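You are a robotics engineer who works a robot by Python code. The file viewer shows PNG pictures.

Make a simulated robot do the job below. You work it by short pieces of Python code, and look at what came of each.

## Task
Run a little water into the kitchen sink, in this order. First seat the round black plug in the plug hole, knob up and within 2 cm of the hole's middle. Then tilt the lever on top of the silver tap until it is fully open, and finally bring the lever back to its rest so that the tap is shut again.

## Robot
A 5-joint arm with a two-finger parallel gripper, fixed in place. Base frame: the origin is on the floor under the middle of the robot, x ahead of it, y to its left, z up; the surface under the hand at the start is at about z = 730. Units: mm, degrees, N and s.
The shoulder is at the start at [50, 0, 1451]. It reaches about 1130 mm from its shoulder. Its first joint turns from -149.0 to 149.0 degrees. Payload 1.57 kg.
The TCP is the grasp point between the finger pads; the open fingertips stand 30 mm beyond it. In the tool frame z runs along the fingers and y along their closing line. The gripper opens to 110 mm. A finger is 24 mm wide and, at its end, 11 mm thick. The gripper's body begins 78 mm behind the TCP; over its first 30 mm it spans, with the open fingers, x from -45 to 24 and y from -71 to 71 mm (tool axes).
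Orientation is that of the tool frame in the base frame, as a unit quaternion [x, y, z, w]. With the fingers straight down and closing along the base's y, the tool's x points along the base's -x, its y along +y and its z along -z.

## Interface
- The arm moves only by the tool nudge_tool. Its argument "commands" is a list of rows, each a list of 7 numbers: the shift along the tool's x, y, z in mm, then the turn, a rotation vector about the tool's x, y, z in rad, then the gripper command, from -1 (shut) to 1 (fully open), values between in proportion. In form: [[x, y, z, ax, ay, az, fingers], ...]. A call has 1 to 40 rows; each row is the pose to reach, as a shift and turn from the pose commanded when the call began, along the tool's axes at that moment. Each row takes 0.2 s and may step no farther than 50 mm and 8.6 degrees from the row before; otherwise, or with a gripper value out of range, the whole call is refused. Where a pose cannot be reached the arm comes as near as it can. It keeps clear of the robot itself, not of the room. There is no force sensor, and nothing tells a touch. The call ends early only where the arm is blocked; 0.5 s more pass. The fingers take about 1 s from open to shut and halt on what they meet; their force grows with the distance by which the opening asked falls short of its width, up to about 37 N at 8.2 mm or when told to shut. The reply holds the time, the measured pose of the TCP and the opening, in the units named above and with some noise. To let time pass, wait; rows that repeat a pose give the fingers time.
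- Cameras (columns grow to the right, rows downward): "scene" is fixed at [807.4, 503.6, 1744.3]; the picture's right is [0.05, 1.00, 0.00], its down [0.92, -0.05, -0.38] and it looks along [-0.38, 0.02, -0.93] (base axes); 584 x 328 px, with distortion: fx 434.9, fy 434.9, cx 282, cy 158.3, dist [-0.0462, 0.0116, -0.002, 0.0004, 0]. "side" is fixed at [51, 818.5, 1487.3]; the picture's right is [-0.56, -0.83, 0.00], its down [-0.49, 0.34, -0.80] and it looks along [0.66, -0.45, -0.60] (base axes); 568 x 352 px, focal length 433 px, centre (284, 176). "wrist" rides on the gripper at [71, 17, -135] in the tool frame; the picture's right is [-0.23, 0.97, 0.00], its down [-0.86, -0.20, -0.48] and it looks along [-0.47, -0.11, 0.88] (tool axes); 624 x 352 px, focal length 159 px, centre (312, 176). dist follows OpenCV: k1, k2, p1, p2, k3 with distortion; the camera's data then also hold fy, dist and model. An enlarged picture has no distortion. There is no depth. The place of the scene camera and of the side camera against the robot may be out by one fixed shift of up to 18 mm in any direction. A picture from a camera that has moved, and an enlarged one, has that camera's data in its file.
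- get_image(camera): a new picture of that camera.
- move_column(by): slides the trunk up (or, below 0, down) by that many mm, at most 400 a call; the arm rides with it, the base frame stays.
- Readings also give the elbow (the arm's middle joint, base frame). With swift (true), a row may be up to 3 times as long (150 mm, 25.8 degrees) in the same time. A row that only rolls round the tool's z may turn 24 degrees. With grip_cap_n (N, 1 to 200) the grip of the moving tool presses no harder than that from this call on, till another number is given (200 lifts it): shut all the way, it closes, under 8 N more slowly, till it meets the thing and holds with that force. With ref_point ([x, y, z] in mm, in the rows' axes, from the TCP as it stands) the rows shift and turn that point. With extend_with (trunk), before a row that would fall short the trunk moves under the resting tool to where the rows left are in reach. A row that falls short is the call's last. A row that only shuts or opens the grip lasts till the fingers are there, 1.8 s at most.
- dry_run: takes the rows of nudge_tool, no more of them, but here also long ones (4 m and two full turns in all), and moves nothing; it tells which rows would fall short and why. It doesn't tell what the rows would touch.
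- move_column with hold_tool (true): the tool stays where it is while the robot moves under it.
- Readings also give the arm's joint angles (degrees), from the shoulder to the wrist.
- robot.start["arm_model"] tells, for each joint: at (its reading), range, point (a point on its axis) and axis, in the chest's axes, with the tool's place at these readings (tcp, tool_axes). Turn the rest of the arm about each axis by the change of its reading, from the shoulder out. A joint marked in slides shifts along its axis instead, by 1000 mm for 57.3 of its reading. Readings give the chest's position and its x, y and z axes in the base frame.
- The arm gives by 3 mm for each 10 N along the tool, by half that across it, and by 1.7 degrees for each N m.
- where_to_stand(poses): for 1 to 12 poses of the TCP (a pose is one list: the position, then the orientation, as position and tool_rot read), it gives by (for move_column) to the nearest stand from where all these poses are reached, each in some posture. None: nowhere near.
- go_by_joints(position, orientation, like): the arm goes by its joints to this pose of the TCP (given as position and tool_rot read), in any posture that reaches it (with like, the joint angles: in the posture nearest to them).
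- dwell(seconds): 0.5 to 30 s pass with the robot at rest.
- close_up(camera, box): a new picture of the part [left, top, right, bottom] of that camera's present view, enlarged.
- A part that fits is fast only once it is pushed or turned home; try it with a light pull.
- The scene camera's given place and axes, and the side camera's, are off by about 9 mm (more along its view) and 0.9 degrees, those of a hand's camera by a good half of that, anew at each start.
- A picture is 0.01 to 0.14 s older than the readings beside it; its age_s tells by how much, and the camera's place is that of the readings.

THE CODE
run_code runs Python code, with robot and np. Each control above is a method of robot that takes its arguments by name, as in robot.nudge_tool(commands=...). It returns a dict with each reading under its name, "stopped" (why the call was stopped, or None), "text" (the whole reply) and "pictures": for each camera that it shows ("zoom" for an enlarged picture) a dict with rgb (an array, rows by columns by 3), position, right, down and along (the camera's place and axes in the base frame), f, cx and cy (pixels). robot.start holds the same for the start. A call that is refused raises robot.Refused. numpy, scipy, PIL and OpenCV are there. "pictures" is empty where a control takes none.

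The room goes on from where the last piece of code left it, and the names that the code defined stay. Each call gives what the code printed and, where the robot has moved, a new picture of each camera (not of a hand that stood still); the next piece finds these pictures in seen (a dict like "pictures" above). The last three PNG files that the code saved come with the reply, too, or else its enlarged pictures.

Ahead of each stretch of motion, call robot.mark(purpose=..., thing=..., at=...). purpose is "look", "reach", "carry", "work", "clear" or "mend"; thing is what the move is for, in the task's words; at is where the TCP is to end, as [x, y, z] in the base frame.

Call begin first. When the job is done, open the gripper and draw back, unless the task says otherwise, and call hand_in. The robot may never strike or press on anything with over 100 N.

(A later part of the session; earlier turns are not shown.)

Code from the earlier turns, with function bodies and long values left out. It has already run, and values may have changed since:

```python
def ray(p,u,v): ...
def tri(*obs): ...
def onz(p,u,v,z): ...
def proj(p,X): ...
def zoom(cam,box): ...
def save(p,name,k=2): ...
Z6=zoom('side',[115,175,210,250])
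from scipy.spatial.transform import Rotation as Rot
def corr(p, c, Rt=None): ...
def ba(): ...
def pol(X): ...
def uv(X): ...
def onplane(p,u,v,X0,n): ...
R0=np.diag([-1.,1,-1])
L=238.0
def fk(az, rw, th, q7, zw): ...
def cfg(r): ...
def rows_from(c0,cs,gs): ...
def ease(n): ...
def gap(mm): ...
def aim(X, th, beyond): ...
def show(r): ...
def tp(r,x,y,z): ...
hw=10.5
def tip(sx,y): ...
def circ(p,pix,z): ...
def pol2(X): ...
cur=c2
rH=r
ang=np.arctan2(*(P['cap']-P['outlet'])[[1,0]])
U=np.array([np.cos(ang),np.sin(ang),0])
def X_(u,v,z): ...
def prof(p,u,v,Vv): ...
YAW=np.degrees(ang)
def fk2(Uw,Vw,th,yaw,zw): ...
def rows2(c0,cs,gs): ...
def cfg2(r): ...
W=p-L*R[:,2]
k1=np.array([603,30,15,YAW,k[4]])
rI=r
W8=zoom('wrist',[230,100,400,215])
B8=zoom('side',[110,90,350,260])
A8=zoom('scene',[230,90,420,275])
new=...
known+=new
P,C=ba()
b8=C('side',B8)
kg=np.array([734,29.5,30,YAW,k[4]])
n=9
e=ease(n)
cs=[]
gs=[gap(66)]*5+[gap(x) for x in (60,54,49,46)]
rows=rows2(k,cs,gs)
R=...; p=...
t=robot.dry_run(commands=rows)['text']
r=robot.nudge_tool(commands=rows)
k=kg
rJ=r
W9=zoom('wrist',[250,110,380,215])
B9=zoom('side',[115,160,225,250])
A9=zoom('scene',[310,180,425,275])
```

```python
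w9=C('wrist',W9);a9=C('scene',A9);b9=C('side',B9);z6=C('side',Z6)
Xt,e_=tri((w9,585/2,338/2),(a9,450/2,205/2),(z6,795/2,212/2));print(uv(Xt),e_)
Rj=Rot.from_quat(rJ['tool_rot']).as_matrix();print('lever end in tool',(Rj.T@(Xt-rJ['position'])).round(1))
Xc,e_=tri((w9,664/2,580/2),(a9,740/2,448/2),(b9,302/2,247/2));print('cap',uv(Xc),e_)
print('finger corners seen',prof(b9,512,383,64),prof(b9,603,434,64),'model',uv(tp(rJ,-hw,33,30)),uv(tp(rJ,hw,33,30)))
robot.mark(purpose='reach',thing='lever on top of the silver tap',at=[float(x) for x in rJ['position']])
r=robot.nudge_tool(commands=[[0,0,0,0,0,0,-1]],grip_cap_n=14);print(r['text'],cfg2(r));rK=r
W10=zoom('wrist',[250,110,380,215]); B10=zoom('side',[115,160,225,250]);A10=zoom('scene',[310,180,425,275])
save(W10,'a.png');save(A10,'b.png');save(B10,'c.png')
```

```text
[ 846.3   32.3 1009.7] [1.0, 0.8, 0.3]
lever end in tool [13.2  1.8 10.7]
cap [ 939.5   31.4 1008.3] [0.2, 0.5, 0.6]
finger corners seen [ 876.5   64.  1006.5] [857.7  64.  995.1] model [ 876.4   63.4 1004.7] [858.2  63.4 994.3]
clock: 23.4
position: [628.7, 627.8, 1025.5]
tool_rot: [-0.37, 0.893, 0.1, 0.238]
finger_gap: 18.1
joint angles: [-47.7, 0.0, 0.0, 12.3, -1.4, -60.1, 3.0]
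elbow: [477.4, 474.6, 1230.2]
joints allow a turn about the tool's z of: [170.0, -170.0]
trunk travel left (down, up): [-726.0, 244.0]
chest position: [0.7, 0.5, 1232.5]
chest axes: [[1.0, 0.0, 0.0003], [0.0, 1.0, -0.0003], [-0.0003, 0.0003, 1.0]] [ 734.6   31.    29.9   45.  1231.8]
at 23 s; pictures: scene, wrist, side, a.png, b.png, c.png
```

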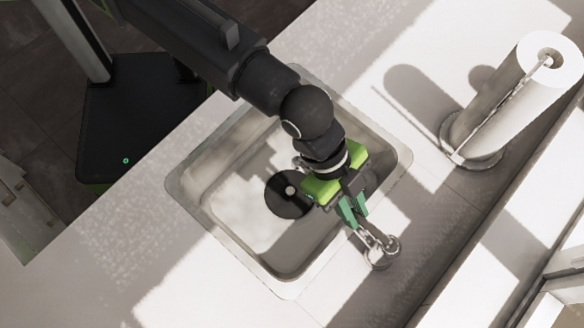

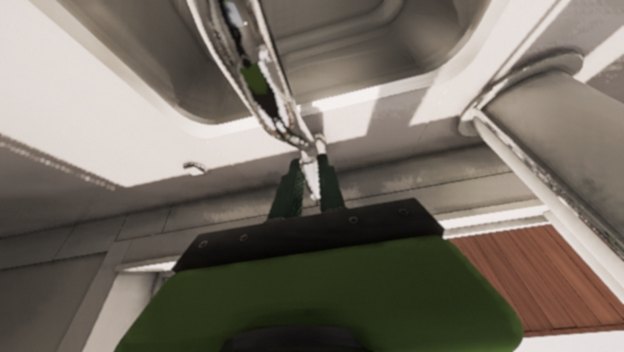

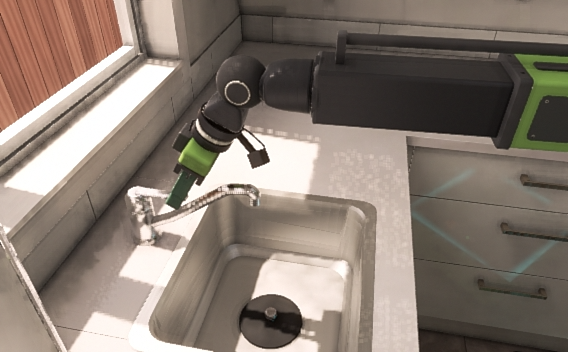

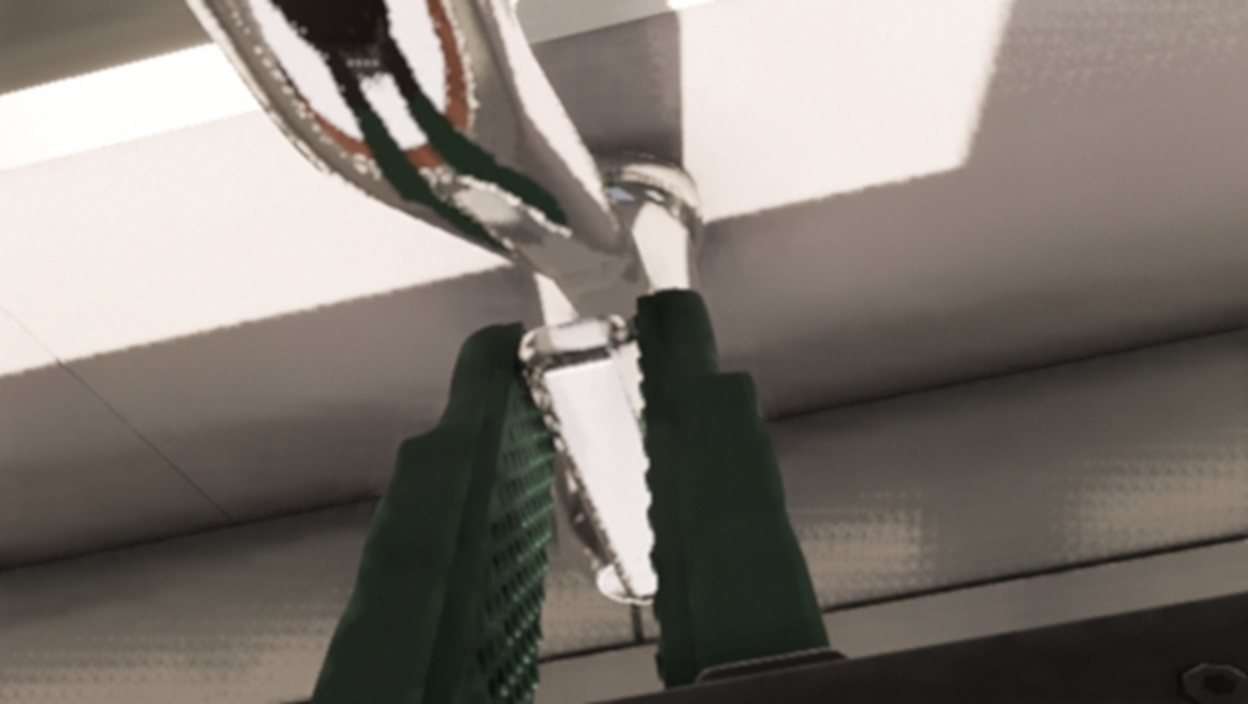

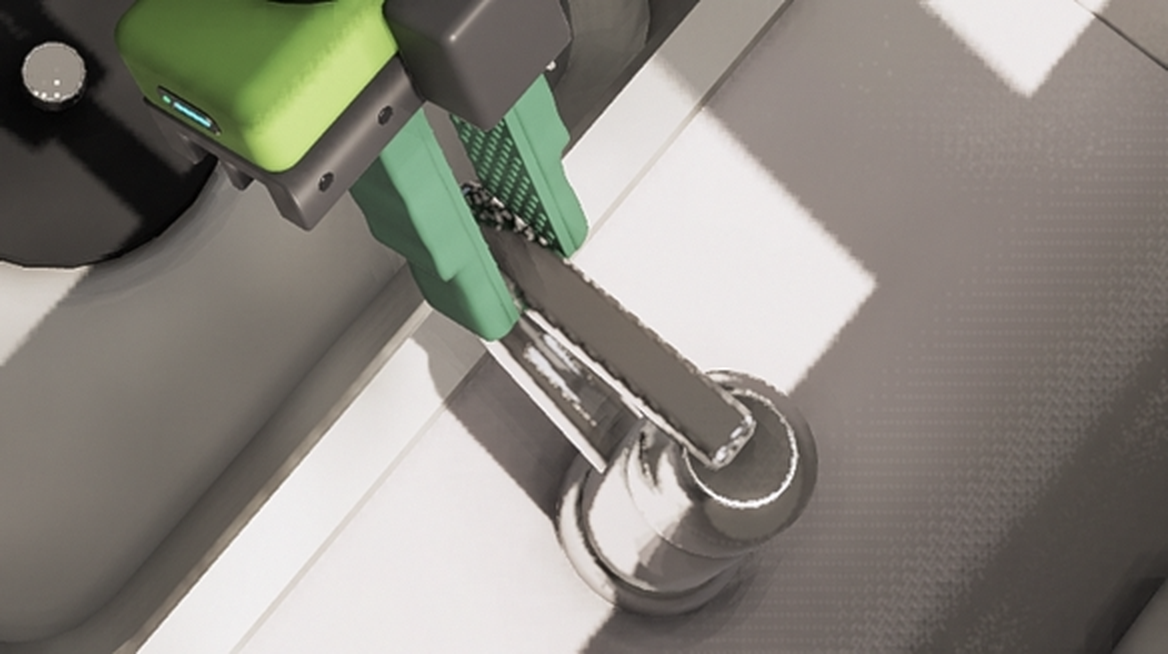

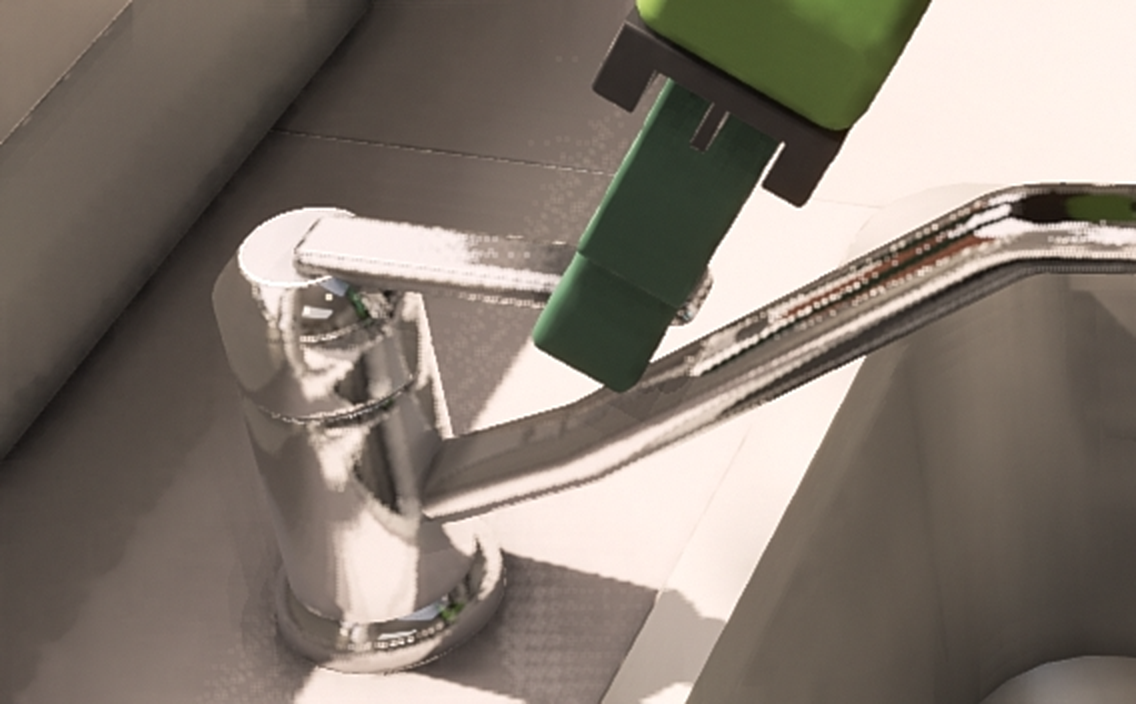

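```python
Lg=L+19.6
G0=np.array([k[0]+Lg*np.sin(np.radians(30)),k[4]-Lg*np.cos(np.radians(30))]);print(G0)
def arcpt(a,piv):
    d=G0-piv;c,s_=np.cos(np.radians(a)),np.sin(np.radians(a))
    return piv+np.array([d[0]*c+d[1]*s_,-d[0]*s_+d[1]*c])
def cfgG(G,Vw=30.5):
    th=np.arccos((k[4]-G[1])/Lg);return np.array([G[0]-Lg*np.sin(th),Vw,np.degrees(th),YAW,k[4]])
piv=np.array([939.5,984.])
cs=[cfgG(arcpt(23*t,piv)) for t in ease(7)]
print(np.array(cs).round(1))
rows=rows2(k,cs,[-1]*7)
t=robot.dry_run(commands=rows)['text'];print(t);assert 'every' in t
robot.mark(purpose='work',thing='lever on top of the silver tap',at=[float(x) for x in fk2(*cs[-1])[0]])
r=robot.nudge_tool(commands=rows);print(r['text'],cfg2(r));k=cs[-1];rL=r
B11=zoom('side',[115,160,225,250]);W11=zoom('wrist',[250,110,380,215]); A11=zoom('scene',[310,180,425,275])
save(W11,'a.png');save(A11,'b.png');save(B11,'c.png')
```

```text
[ 862.8        1008.91185599]
[[ 729.9   30.5   31.3   45.2 1232. ]
 [ 724.9   30.5   33.1   45.2 1232. ]
 [ 719.9   30.5   35.1   45.2 1232. ]
 [ 715.9   30.5   37.    45.2 1232. ]
 [ 713.    30.5   38.6   45.2 1232. ]
 [ 711.3   30.5   39.9   45.2 1232. ]
 [ 710.4   30.5   40.8   45.2 1232. ]]
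every row is in reach
clock: 25.6
position: [635.9, 636.7, 1050.4]
tool_rot: [-0.36, 0.867, 0.131, 0.319]
finger_gap: 18.1
joint angles: [-47.8, 0.0, 0.0, 11.0, -2.4, -49.8, 3.7]
elbow: [458.7, 452.8, 1231.2]
joints allow a turn about the tool's z of: [170.0, -170.0]
trunk travel left (down, up): [-726.0, 244.0]
chest position: [-0.9, -0.1, 1232.0]
chest axes: [[1.0, 0.0, 0.0005], [0.0, 1.0, 0.0003], [-0.0005, -0.0003, 1.0]] [ 710.6   33.3   40.3   45.  1231.8]
at 27 s; pictures: scene, wrist, side, a.png, b.png, c.png
```

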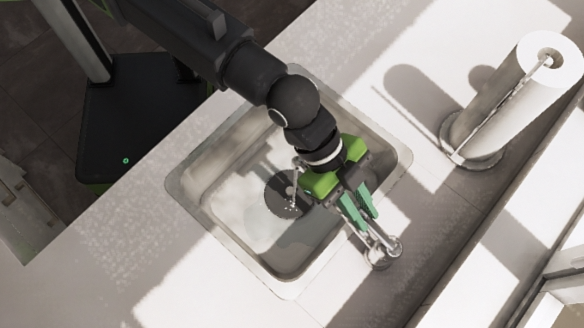

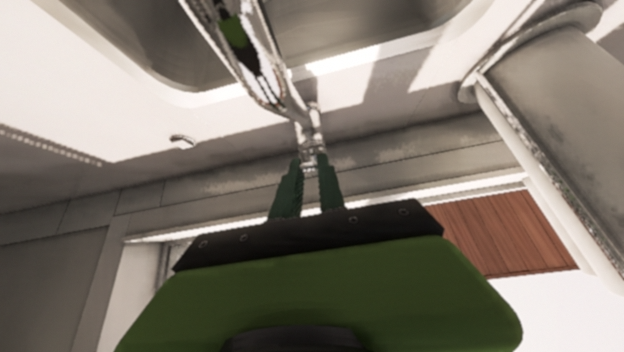

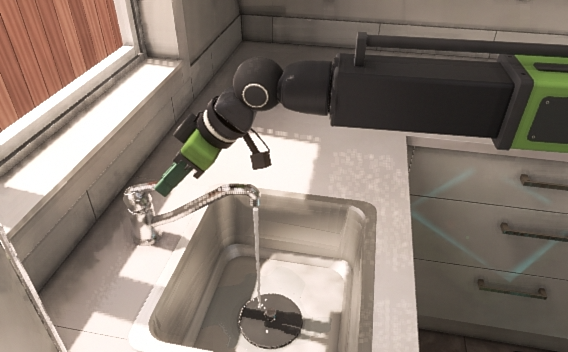

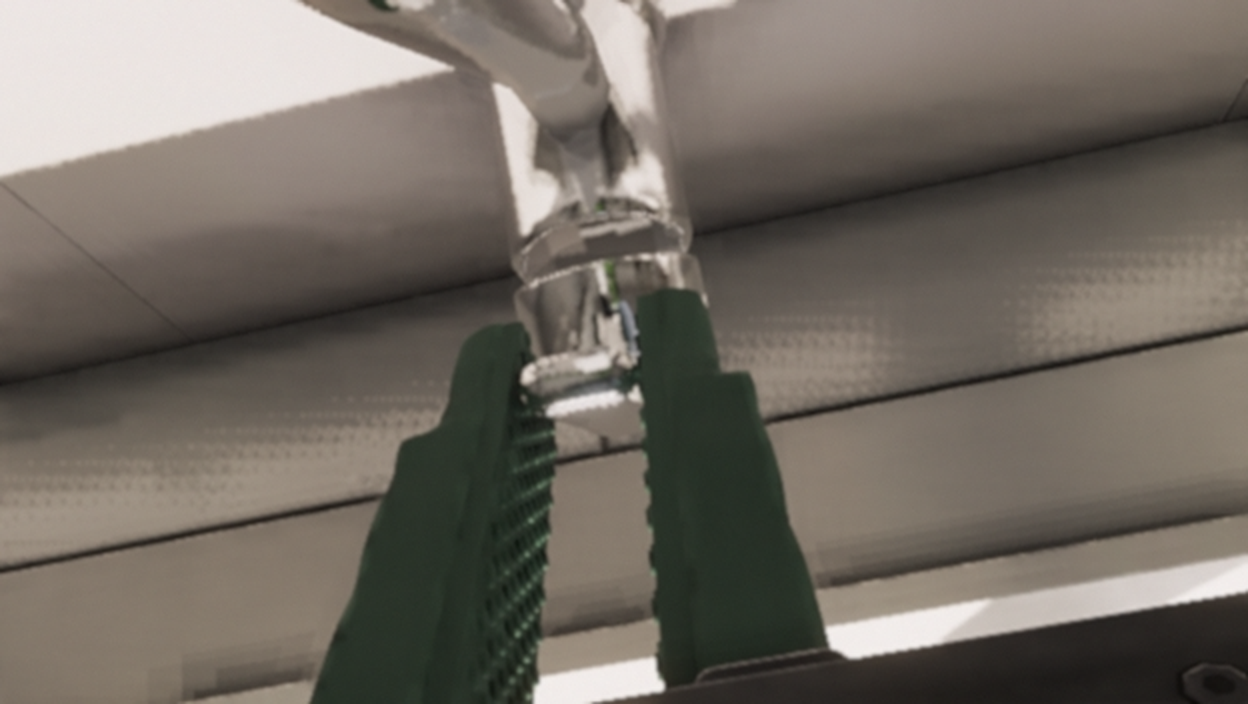

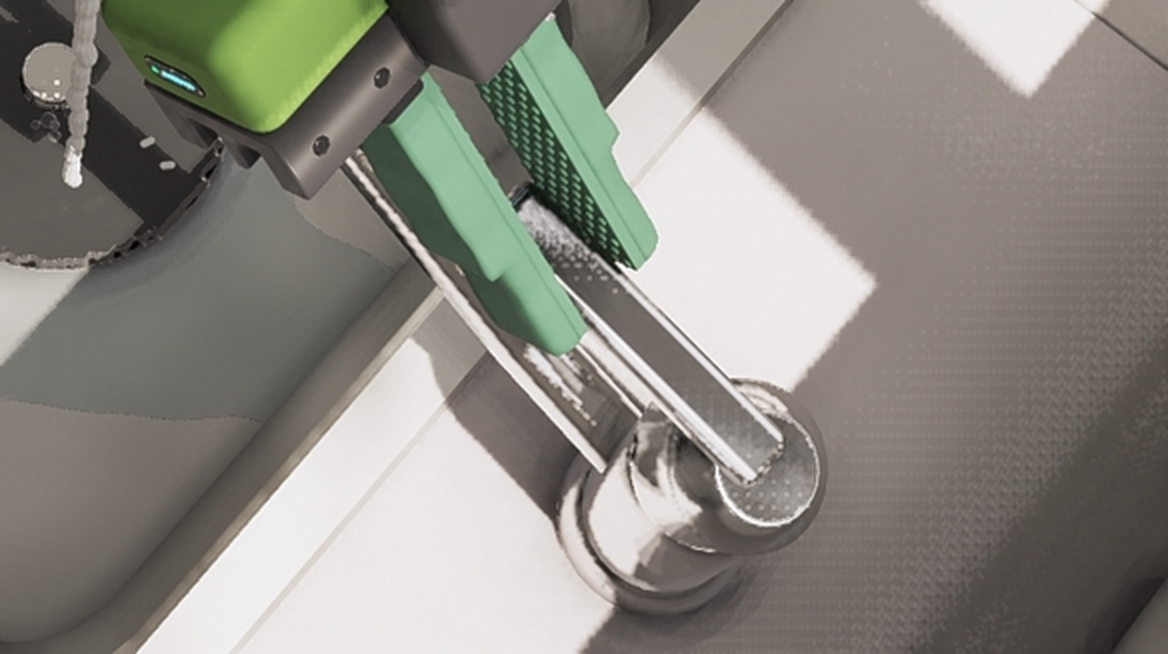

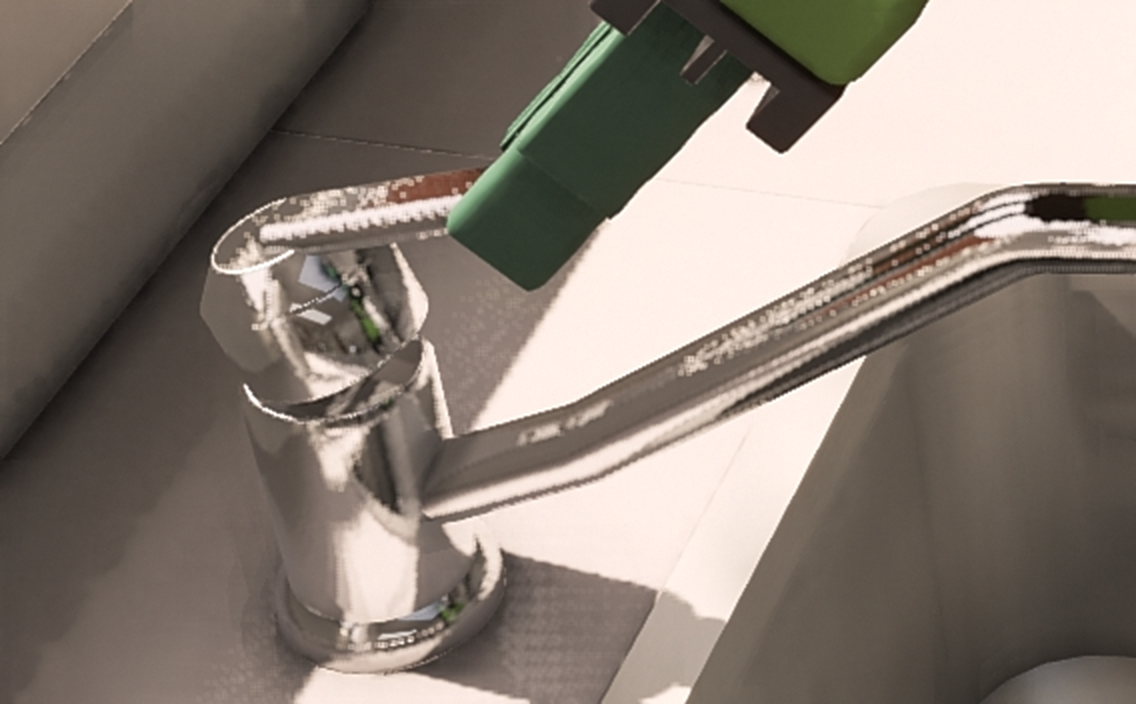

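```python
piv=np.array([939.5,983.])
cs=[cfgG(arcpt(23+8*t,piv)) for t in ease(3)]
rows=rows2(k,cs,[-1]*3)
robot.mark(purpose='work',thing='lever on top of the silver tap',at=[float(x) for x in fk2(*cs[-1])[0]])
r=robot.nudge_tool(commands=rows);print(r['text'],cfg2(r));k=cs[-1];rM=r
B12=zoom('side',[115,160,225,250]);W12=zoom('wrist',[250,110,380,215]); A12=zoom('scene',[310,180,425,275])
b11=C('side',B11)
def lev(p,a,b,Vv=23):
    A_,B_=prof(p,*a,Vv),prof(p,*b,Vv);return round(float(np.degrees(np.arctan2(B_[2]-A_[2],A_[0]-B_[0]))),1)
print('before',lev(b11,(350,216),(570,247)),'first stroke',lev(b11,(290,198),(485,167)),lev(b11,(300,252),(445,233),39))
print('cap',uv(tri((b11,255/2,238/2),(C('scene',A11),768/2,474/2))[0]),cs[-1])
save(W12,'a.png');save(A12,'b.png');save(B12,'c.png')
```

```text
clock: 28.3
position: [641.3, 641.1, 1057.4]
tool_rot: [-0.356, 0.86, 0.14, 0.338]
finger_gap: 18.0
joint angles: [-47.9, 0.0, 0.0, 10.9, -2.7, -47.1, 3.9]
elbow: [461.4, 452.8, 1232.6]
joints allow a turn about the tool's z of: [170.0, -170.0]
trunk travel left (down, up): [-726.0, 244.0]
chest position: [-0.9, -0.3, 1232.2]
chest axes: [[1.0, 0.0, 0.0005], [0.0, 1.0, 0.0004], [-0.0005, -0.0004, 1.0]] [ 709.5   32.3   42.9   45.  1231.7]
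before -1.2 first stroke 17.9 16.8
cap [ 949.4   31.2 1009.4] [ 710.23425787   30.5          43.3610919    45.23873974 1232.        ]
at 29 s; pictures: scene, wrist, side, a.png, b.png, c.png
```

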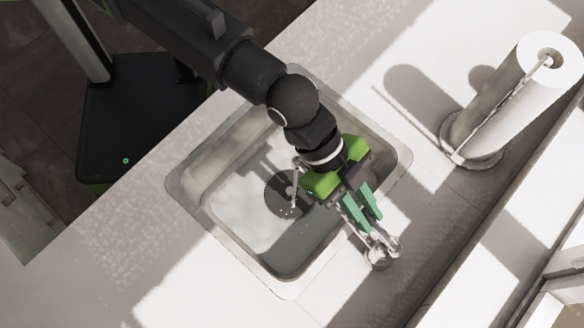

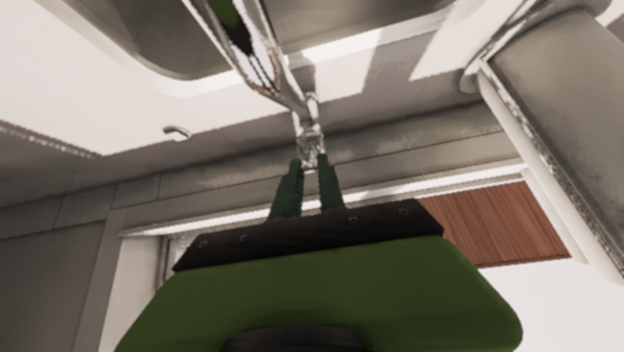

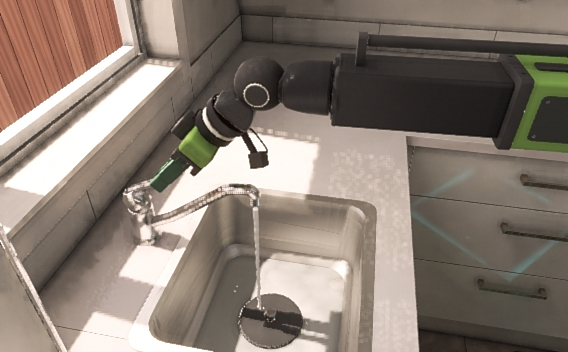

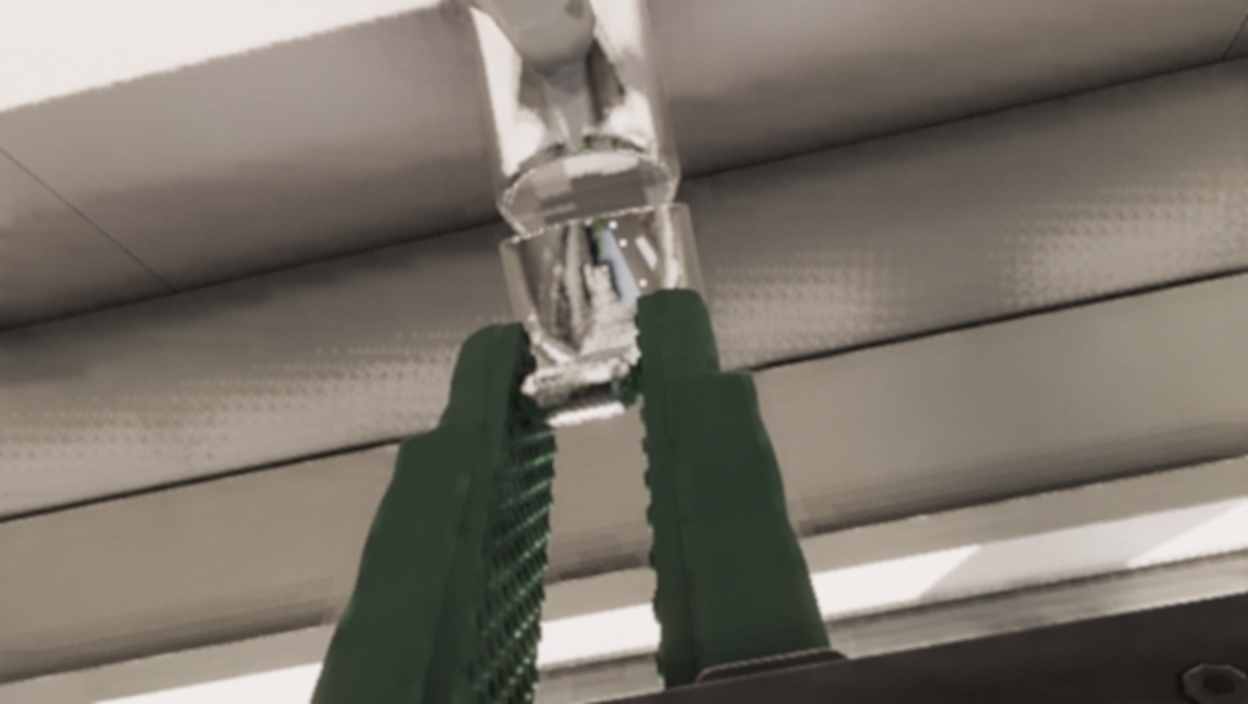

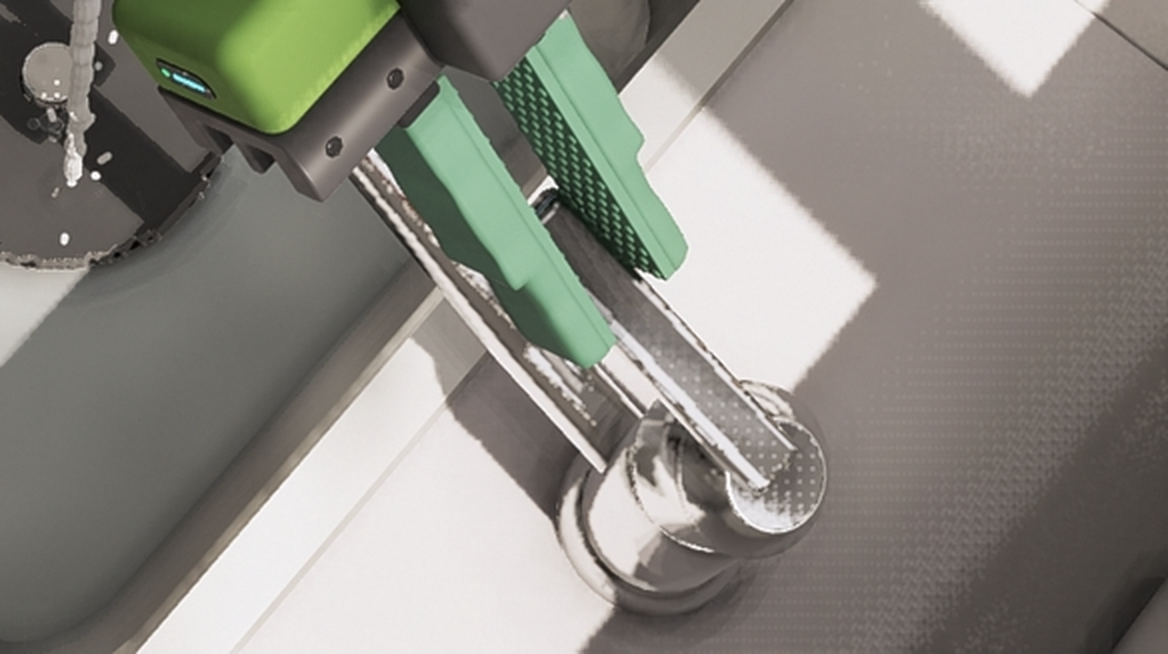

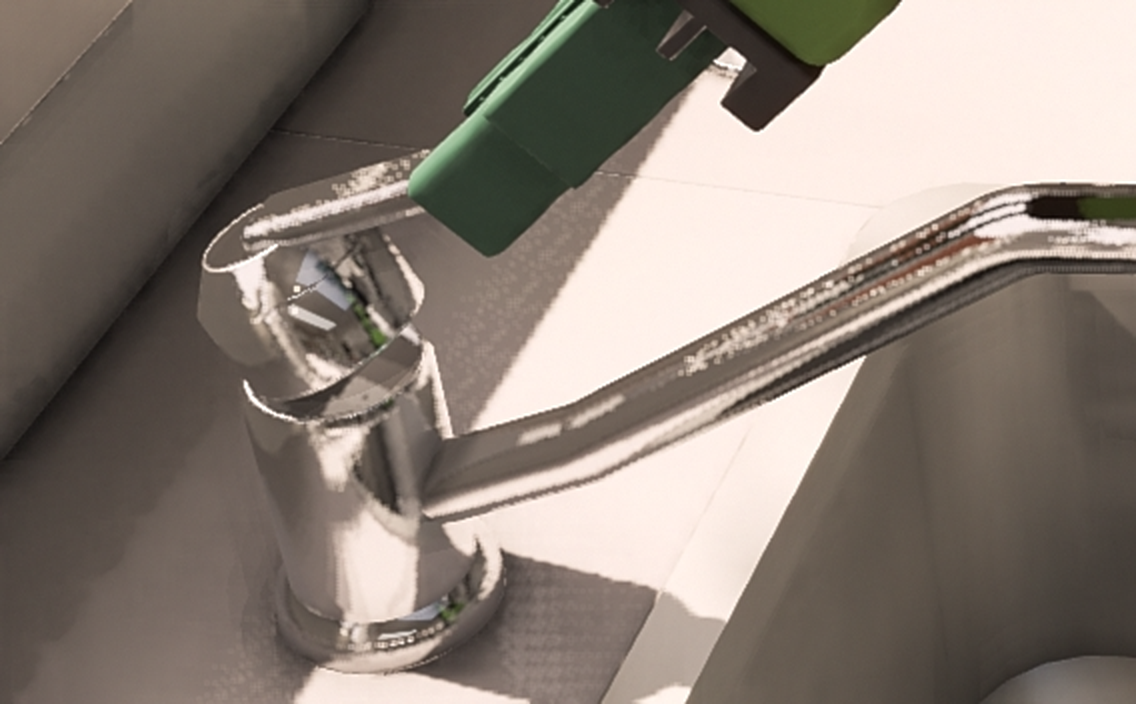

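```python
piv=np.array([947.5,979.])
cs=[cfgG(arcpt(28+7*t,piv)) for t in ease(3)]
rows=rows2(k,cs,[-1]*3)
robot.mark(purpose='work',thing='lever on top of the silver tap',at=[float(x) for x in fk2(*cs[-1])[0]])
r=robot.nudge_tool(commands=rows);print(r['text'],cfg2(r));k=cs[-1];rN=r
B13=zoom('side',[115,160,225,250]);W13=zoom('wrist',[250,110,380,215]); A13=zoom('scene',[310,180,425,275])
print('second stroke',lev(b11,(270,197),(428,150)),lev(b11,(285,245),(420,212),39),cs[-1])
save(W13,'a.png');save(A13,'b.png');save(B13,'c.png')
```

```text
clock: 30.9
position: [646.3, 645.3, 1063.9]
tool_rot: [-0.353, 0.853, 0.146, 0.356]
finger_gap: 18.0
joint angles: [-47.9, 0.0, 0.0, 10.9, -2.9, -44.8, 4.0]
elbow: [461.4, 452.8, 1232.6]
joints allow a turn about the tool's z of: [170.0, -170.0]
trunk travel left (down, up): [-726.0, 244.0]
chest position: [-0.9, -0.2, 1232.2]
chest axes: [[1.0, 0.0, 0.0004], [0.0, 1.0, 0.0004], [-0.0004, -0.0004, 1.0]] [ 709.1   32.3   45.3   44.9 1231.4]
second stroke 24.8 22.7 [ 710.9159547    30.5          45.69877542   45.23873974 1232.        ]
at 32 s; pictures: scene, wrist, side, a.png, b.png, c.png
```

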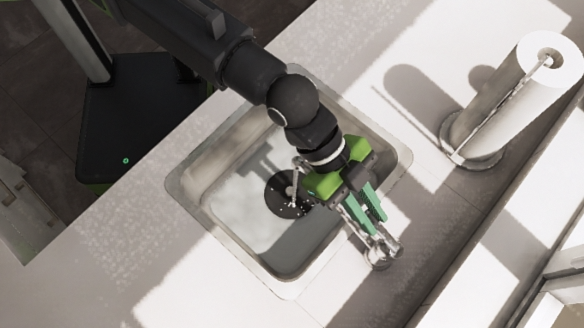

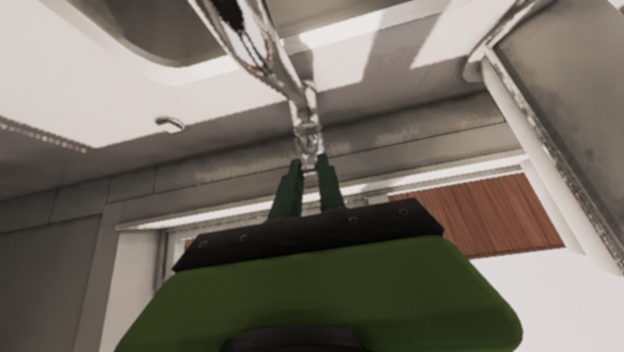

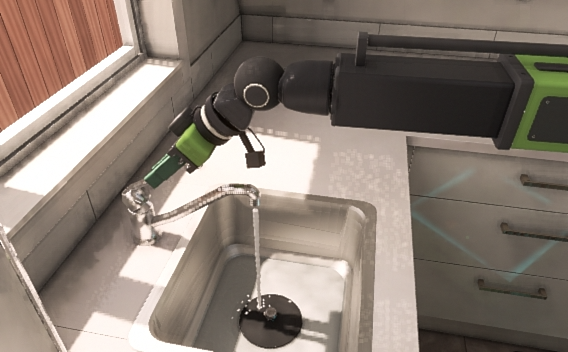

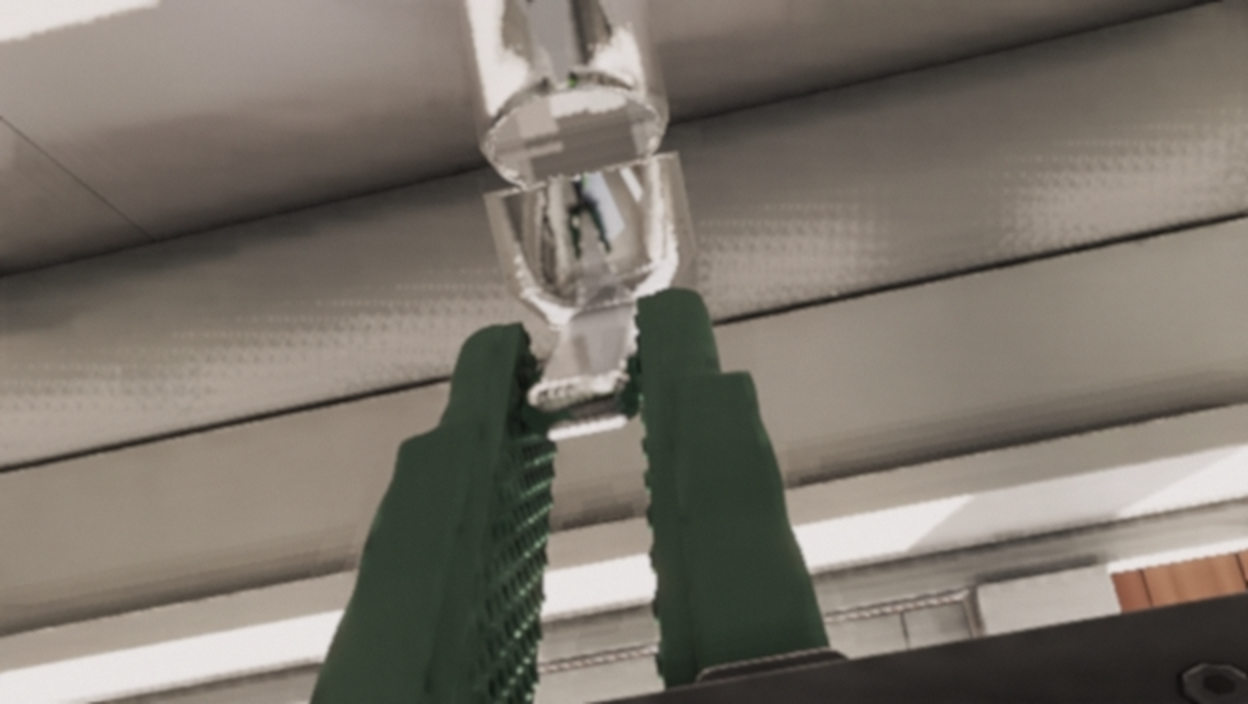

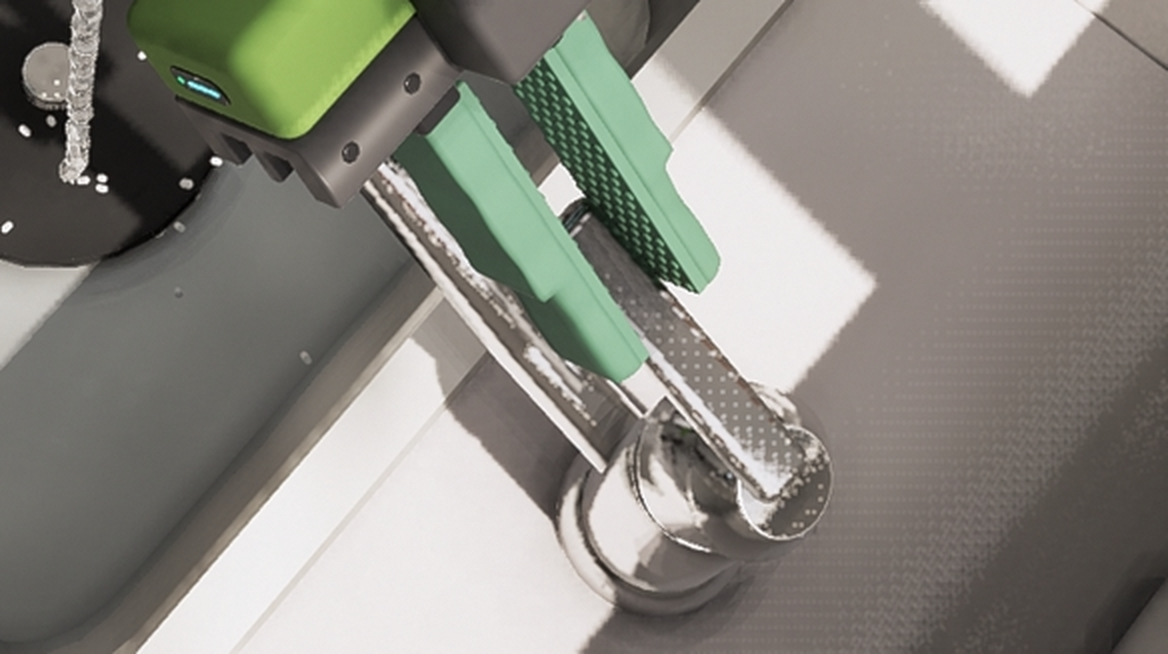

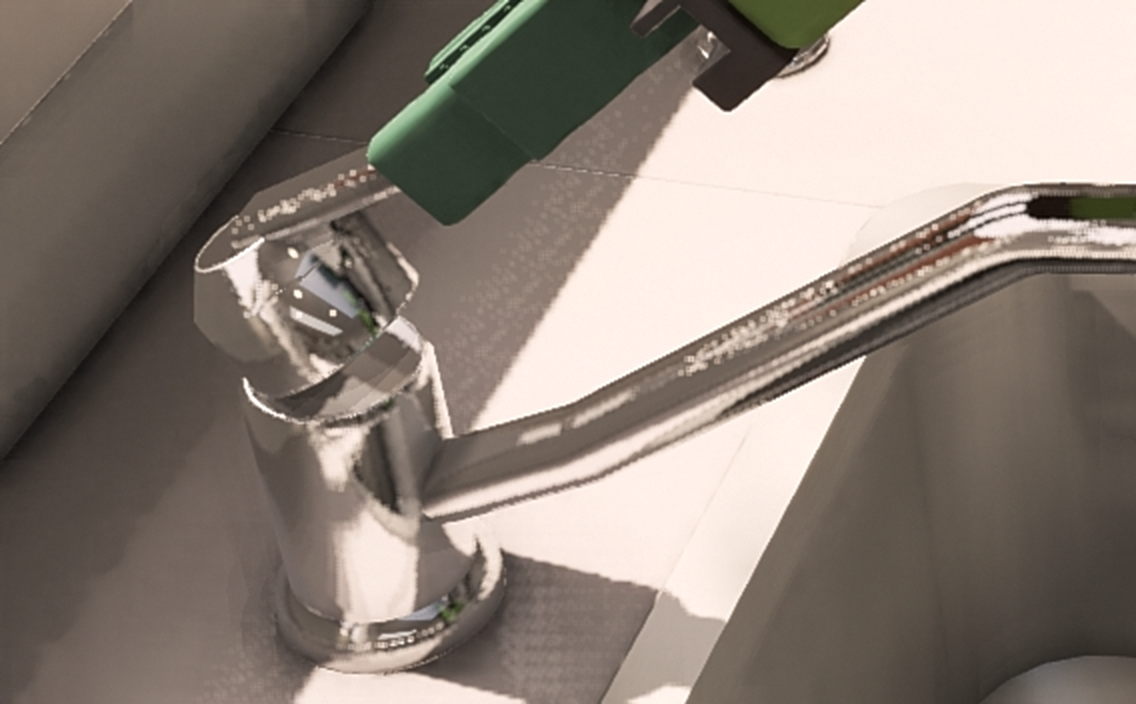

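```python
cs=[cfgG(arcpt(35+10*t,piv)) for t in ease(4)]
rows=rows2(k,cs,[-1]*4)
robot.mark(purpose='work',thing='lever on top of the silver tap',at=[float(x) for x in fk2(*cs[-1])[0]])
r=robot.nudge_tool(commands=rows);print(r['text'],cfg2(r));k=cs[-1];rO=r
B14=zoom('side',[115,160,225,250]);W14=zoom('wrist',[250,110,380,215]); A14=zoom('scene',[310,180,425,275])
print('third stroke',lev(b11,(258,193),(366,148)),lev(b11,(285,238),(402,192),39),cs[-1])
save(W14,'a.png');save(A14,'b.png');save(B14,'c.png')
```

```text
clock: 33.3
position: [653.5, 654.0, 1073.5]
tool_rot: [-0.352, 0.844, 0.155, 0.374]
finger_gap: 17.8
joint angles: [-47.8, 0.0, 0.0, 11.2, -3.1, -42.4, 4.1]
elbow: [464.0, 455.0, 1233.8]
joints allow a turn about the tool's z of: [170.0, -170.0]
trunk travel left (down, up): [-726.0, 244.0]
chest position: [-1.3, -0.6, 1232.3]
chest axes: [[1.0, 0.0, 0.0008], [0.0, 1.0, 0.0007], [-0.0008, -0.0007, 1.0]] [ 713.1   32.3   47.8   45.2 1233.5]
third stroke 29.8 29.2 [ 716.95567732   30.5          48.12285237   45.23873974 1232.        ]
at 34 s; pictures: scene, wrist, side, a.png, b.png, c.png
```

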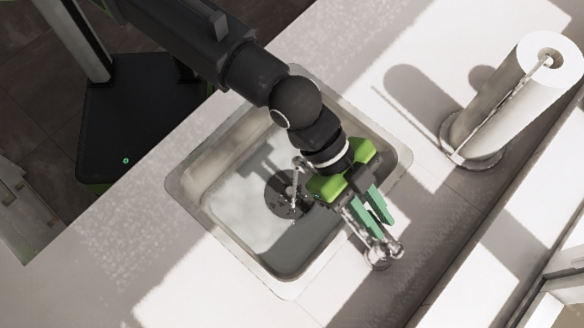

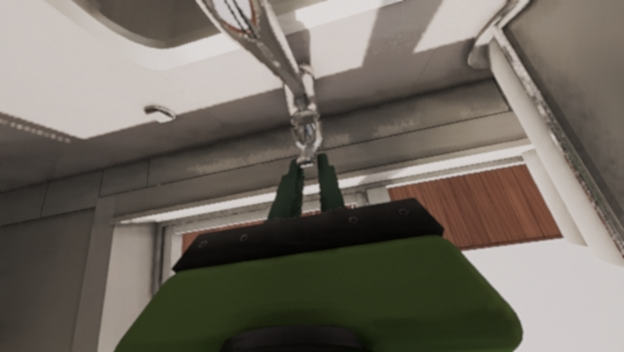

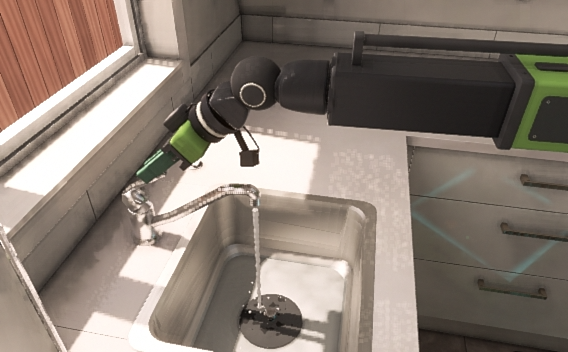

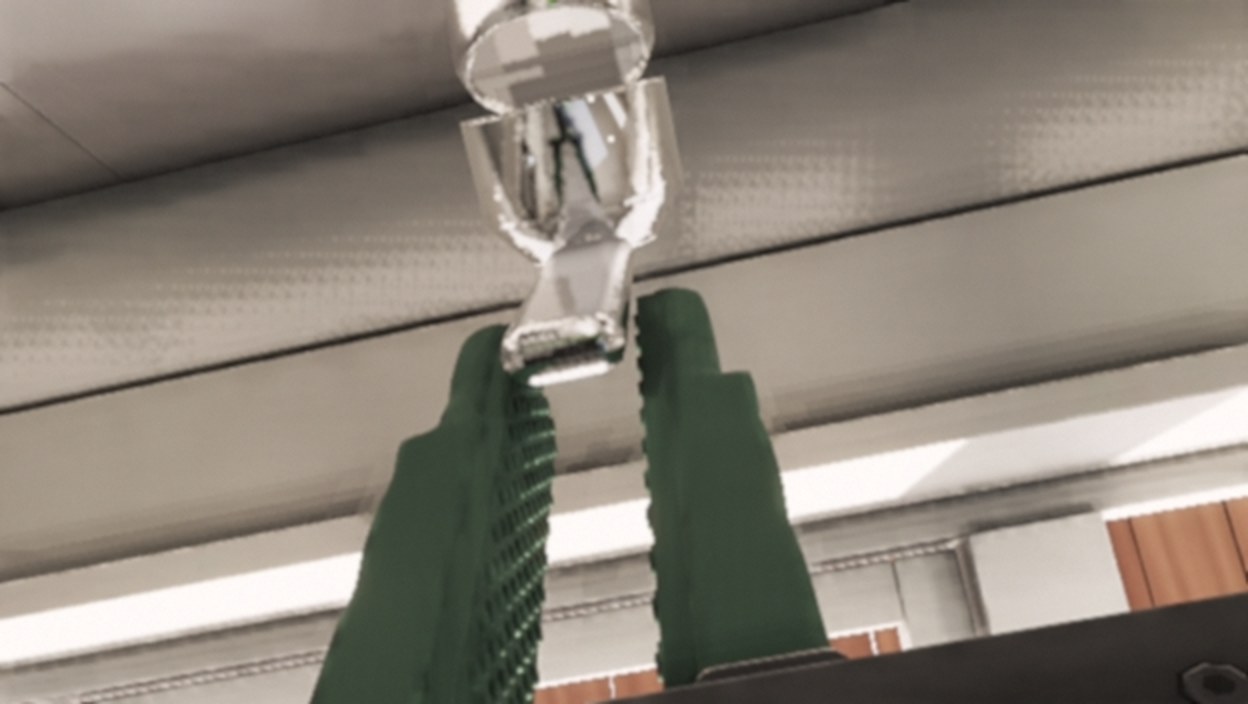

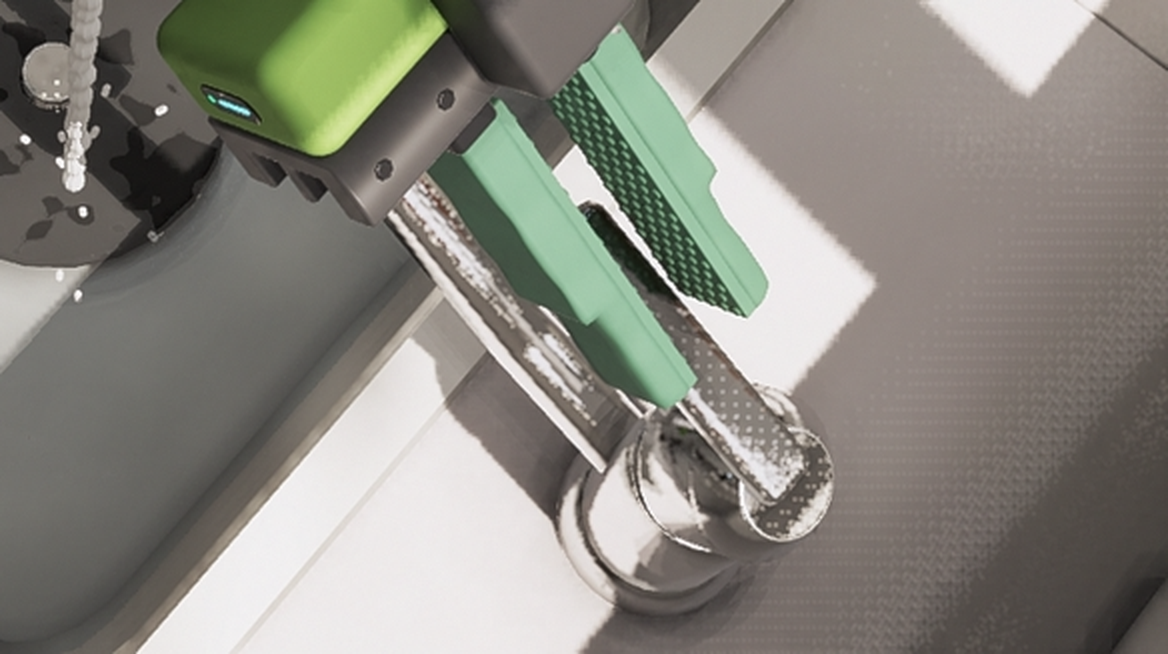

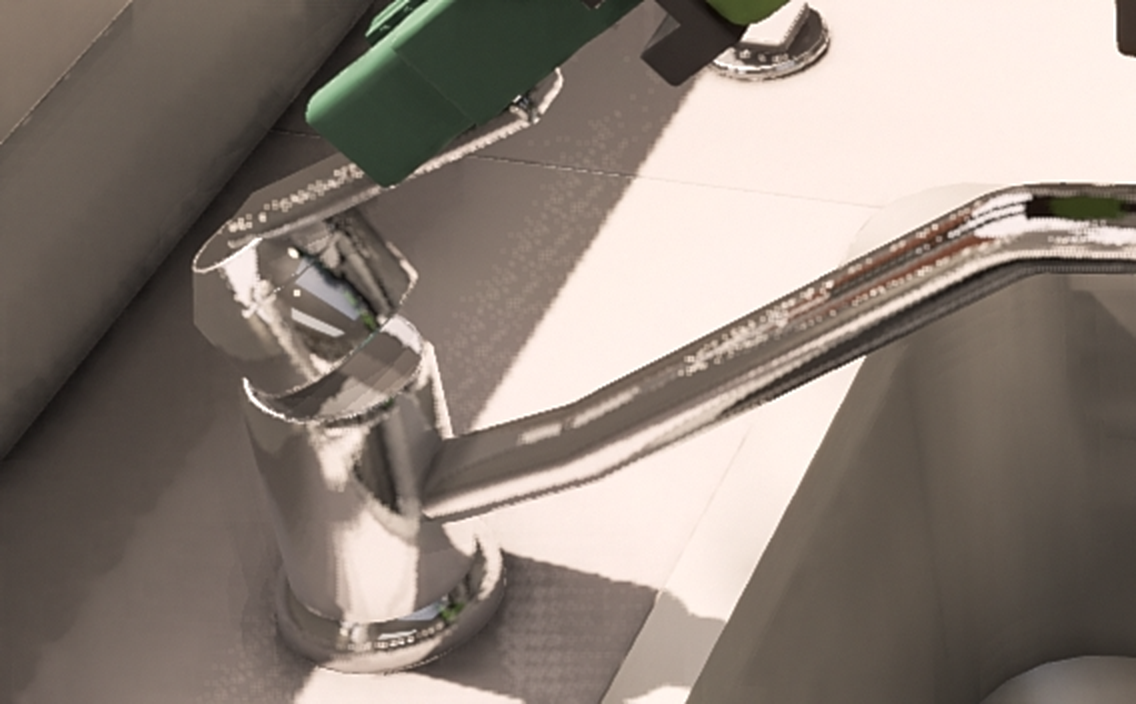

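```python
Cc=uv(tp(rO,11,0,29))[[0,2]]
def rot(Pt,a):
    d=Pt-piv;c,s_=np.cos(np.radians(a)),np.sin(np.radians(a))
    return piv+np.array([d[0]*c+d[1]*s_,-d[0]*s_+d[1]*c])
Lc=np.hypot(267,11);dl=np.arctan2(11,267)
def cfgC(G):
    ph=np.arccos((k[4]-G[1])/Lc);return np.array([G[0]-Lc*np.sin(ph),30.5,np.degrees(ph+dl),YAW,k[4]])
cs=[cfgC(rot(Cc,-37*t)) for t in ease(9)]
rows=rows2(k,cs,[-1]*9)
robot.mark(purpose='work',thing='lever on top of the silver tap',at=[float(x) for x in fk2(*cs[-1])[0]])
r=robot.nudge_tool(commands=rows);print(r['text'],cfg2(r));k=cs[-1];rP=r
print(Cc,np.array(cs).round(1),uv(tp(r,11,0,29)))
B15=zoom('side',[115,160,225,250]);W15=zoom('wrist',[250,110,380,215]); A15=zoom('scene',[310,180,425,275])
save(W15,'a.png');save(A15,'b.png');save(B15,'c.png')
```

```text
clock: 35.8
position: [636.5, 638.3, 1036.6]
tool_rot: [-0.365, 0.881, 0.115, 0.278]
finger_gap: 17.8
joint angles: [-47.8, 0.0, 0.0, 12.0, -1.9, -55.1, 3.4]
elbow: [471.4, 466.9, 1234.3]
joints allow a turn about the tool's z of: [170.0, -170.0]
trunk travel left (down, up): [-726.0, 244.0]
chest position: [0.1, 0.7, 1231.3]
chest axes: [[1.0, 0.0, 0.0], [0.0, 1.0, -0.0001], [0.0, 0.0001, 1.0]] [ 729.6   33.6   35.    45.  1231.5]
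[ 903.4 1045.9] [[ 710.6   30.5   47.6   45.2 1232. ]
 [ 709.8   30.5   46.6   45.2 1232. ]
 [ 709.5   30.5   45.3   45.2 1232. ]
 [ 710.4   30.5   43.7   45.2 1232. ]
 [ 712.6   30.5   41.8   45.2 1232. ]
 [ 716.1   30.5   39.8   45.2 1232. ]
 [ 720.7   30.5   37.8   45.2 1232. ]
 [ 725.5   30.5   36.    45.2 1232. ]
 [ 729.6   30.5   34.6   45.2 1232. ]] [ 873.8   33.  1006.5]
at 36 s; pictures: scene, wrist, side, a.png, b.png, c.png
```

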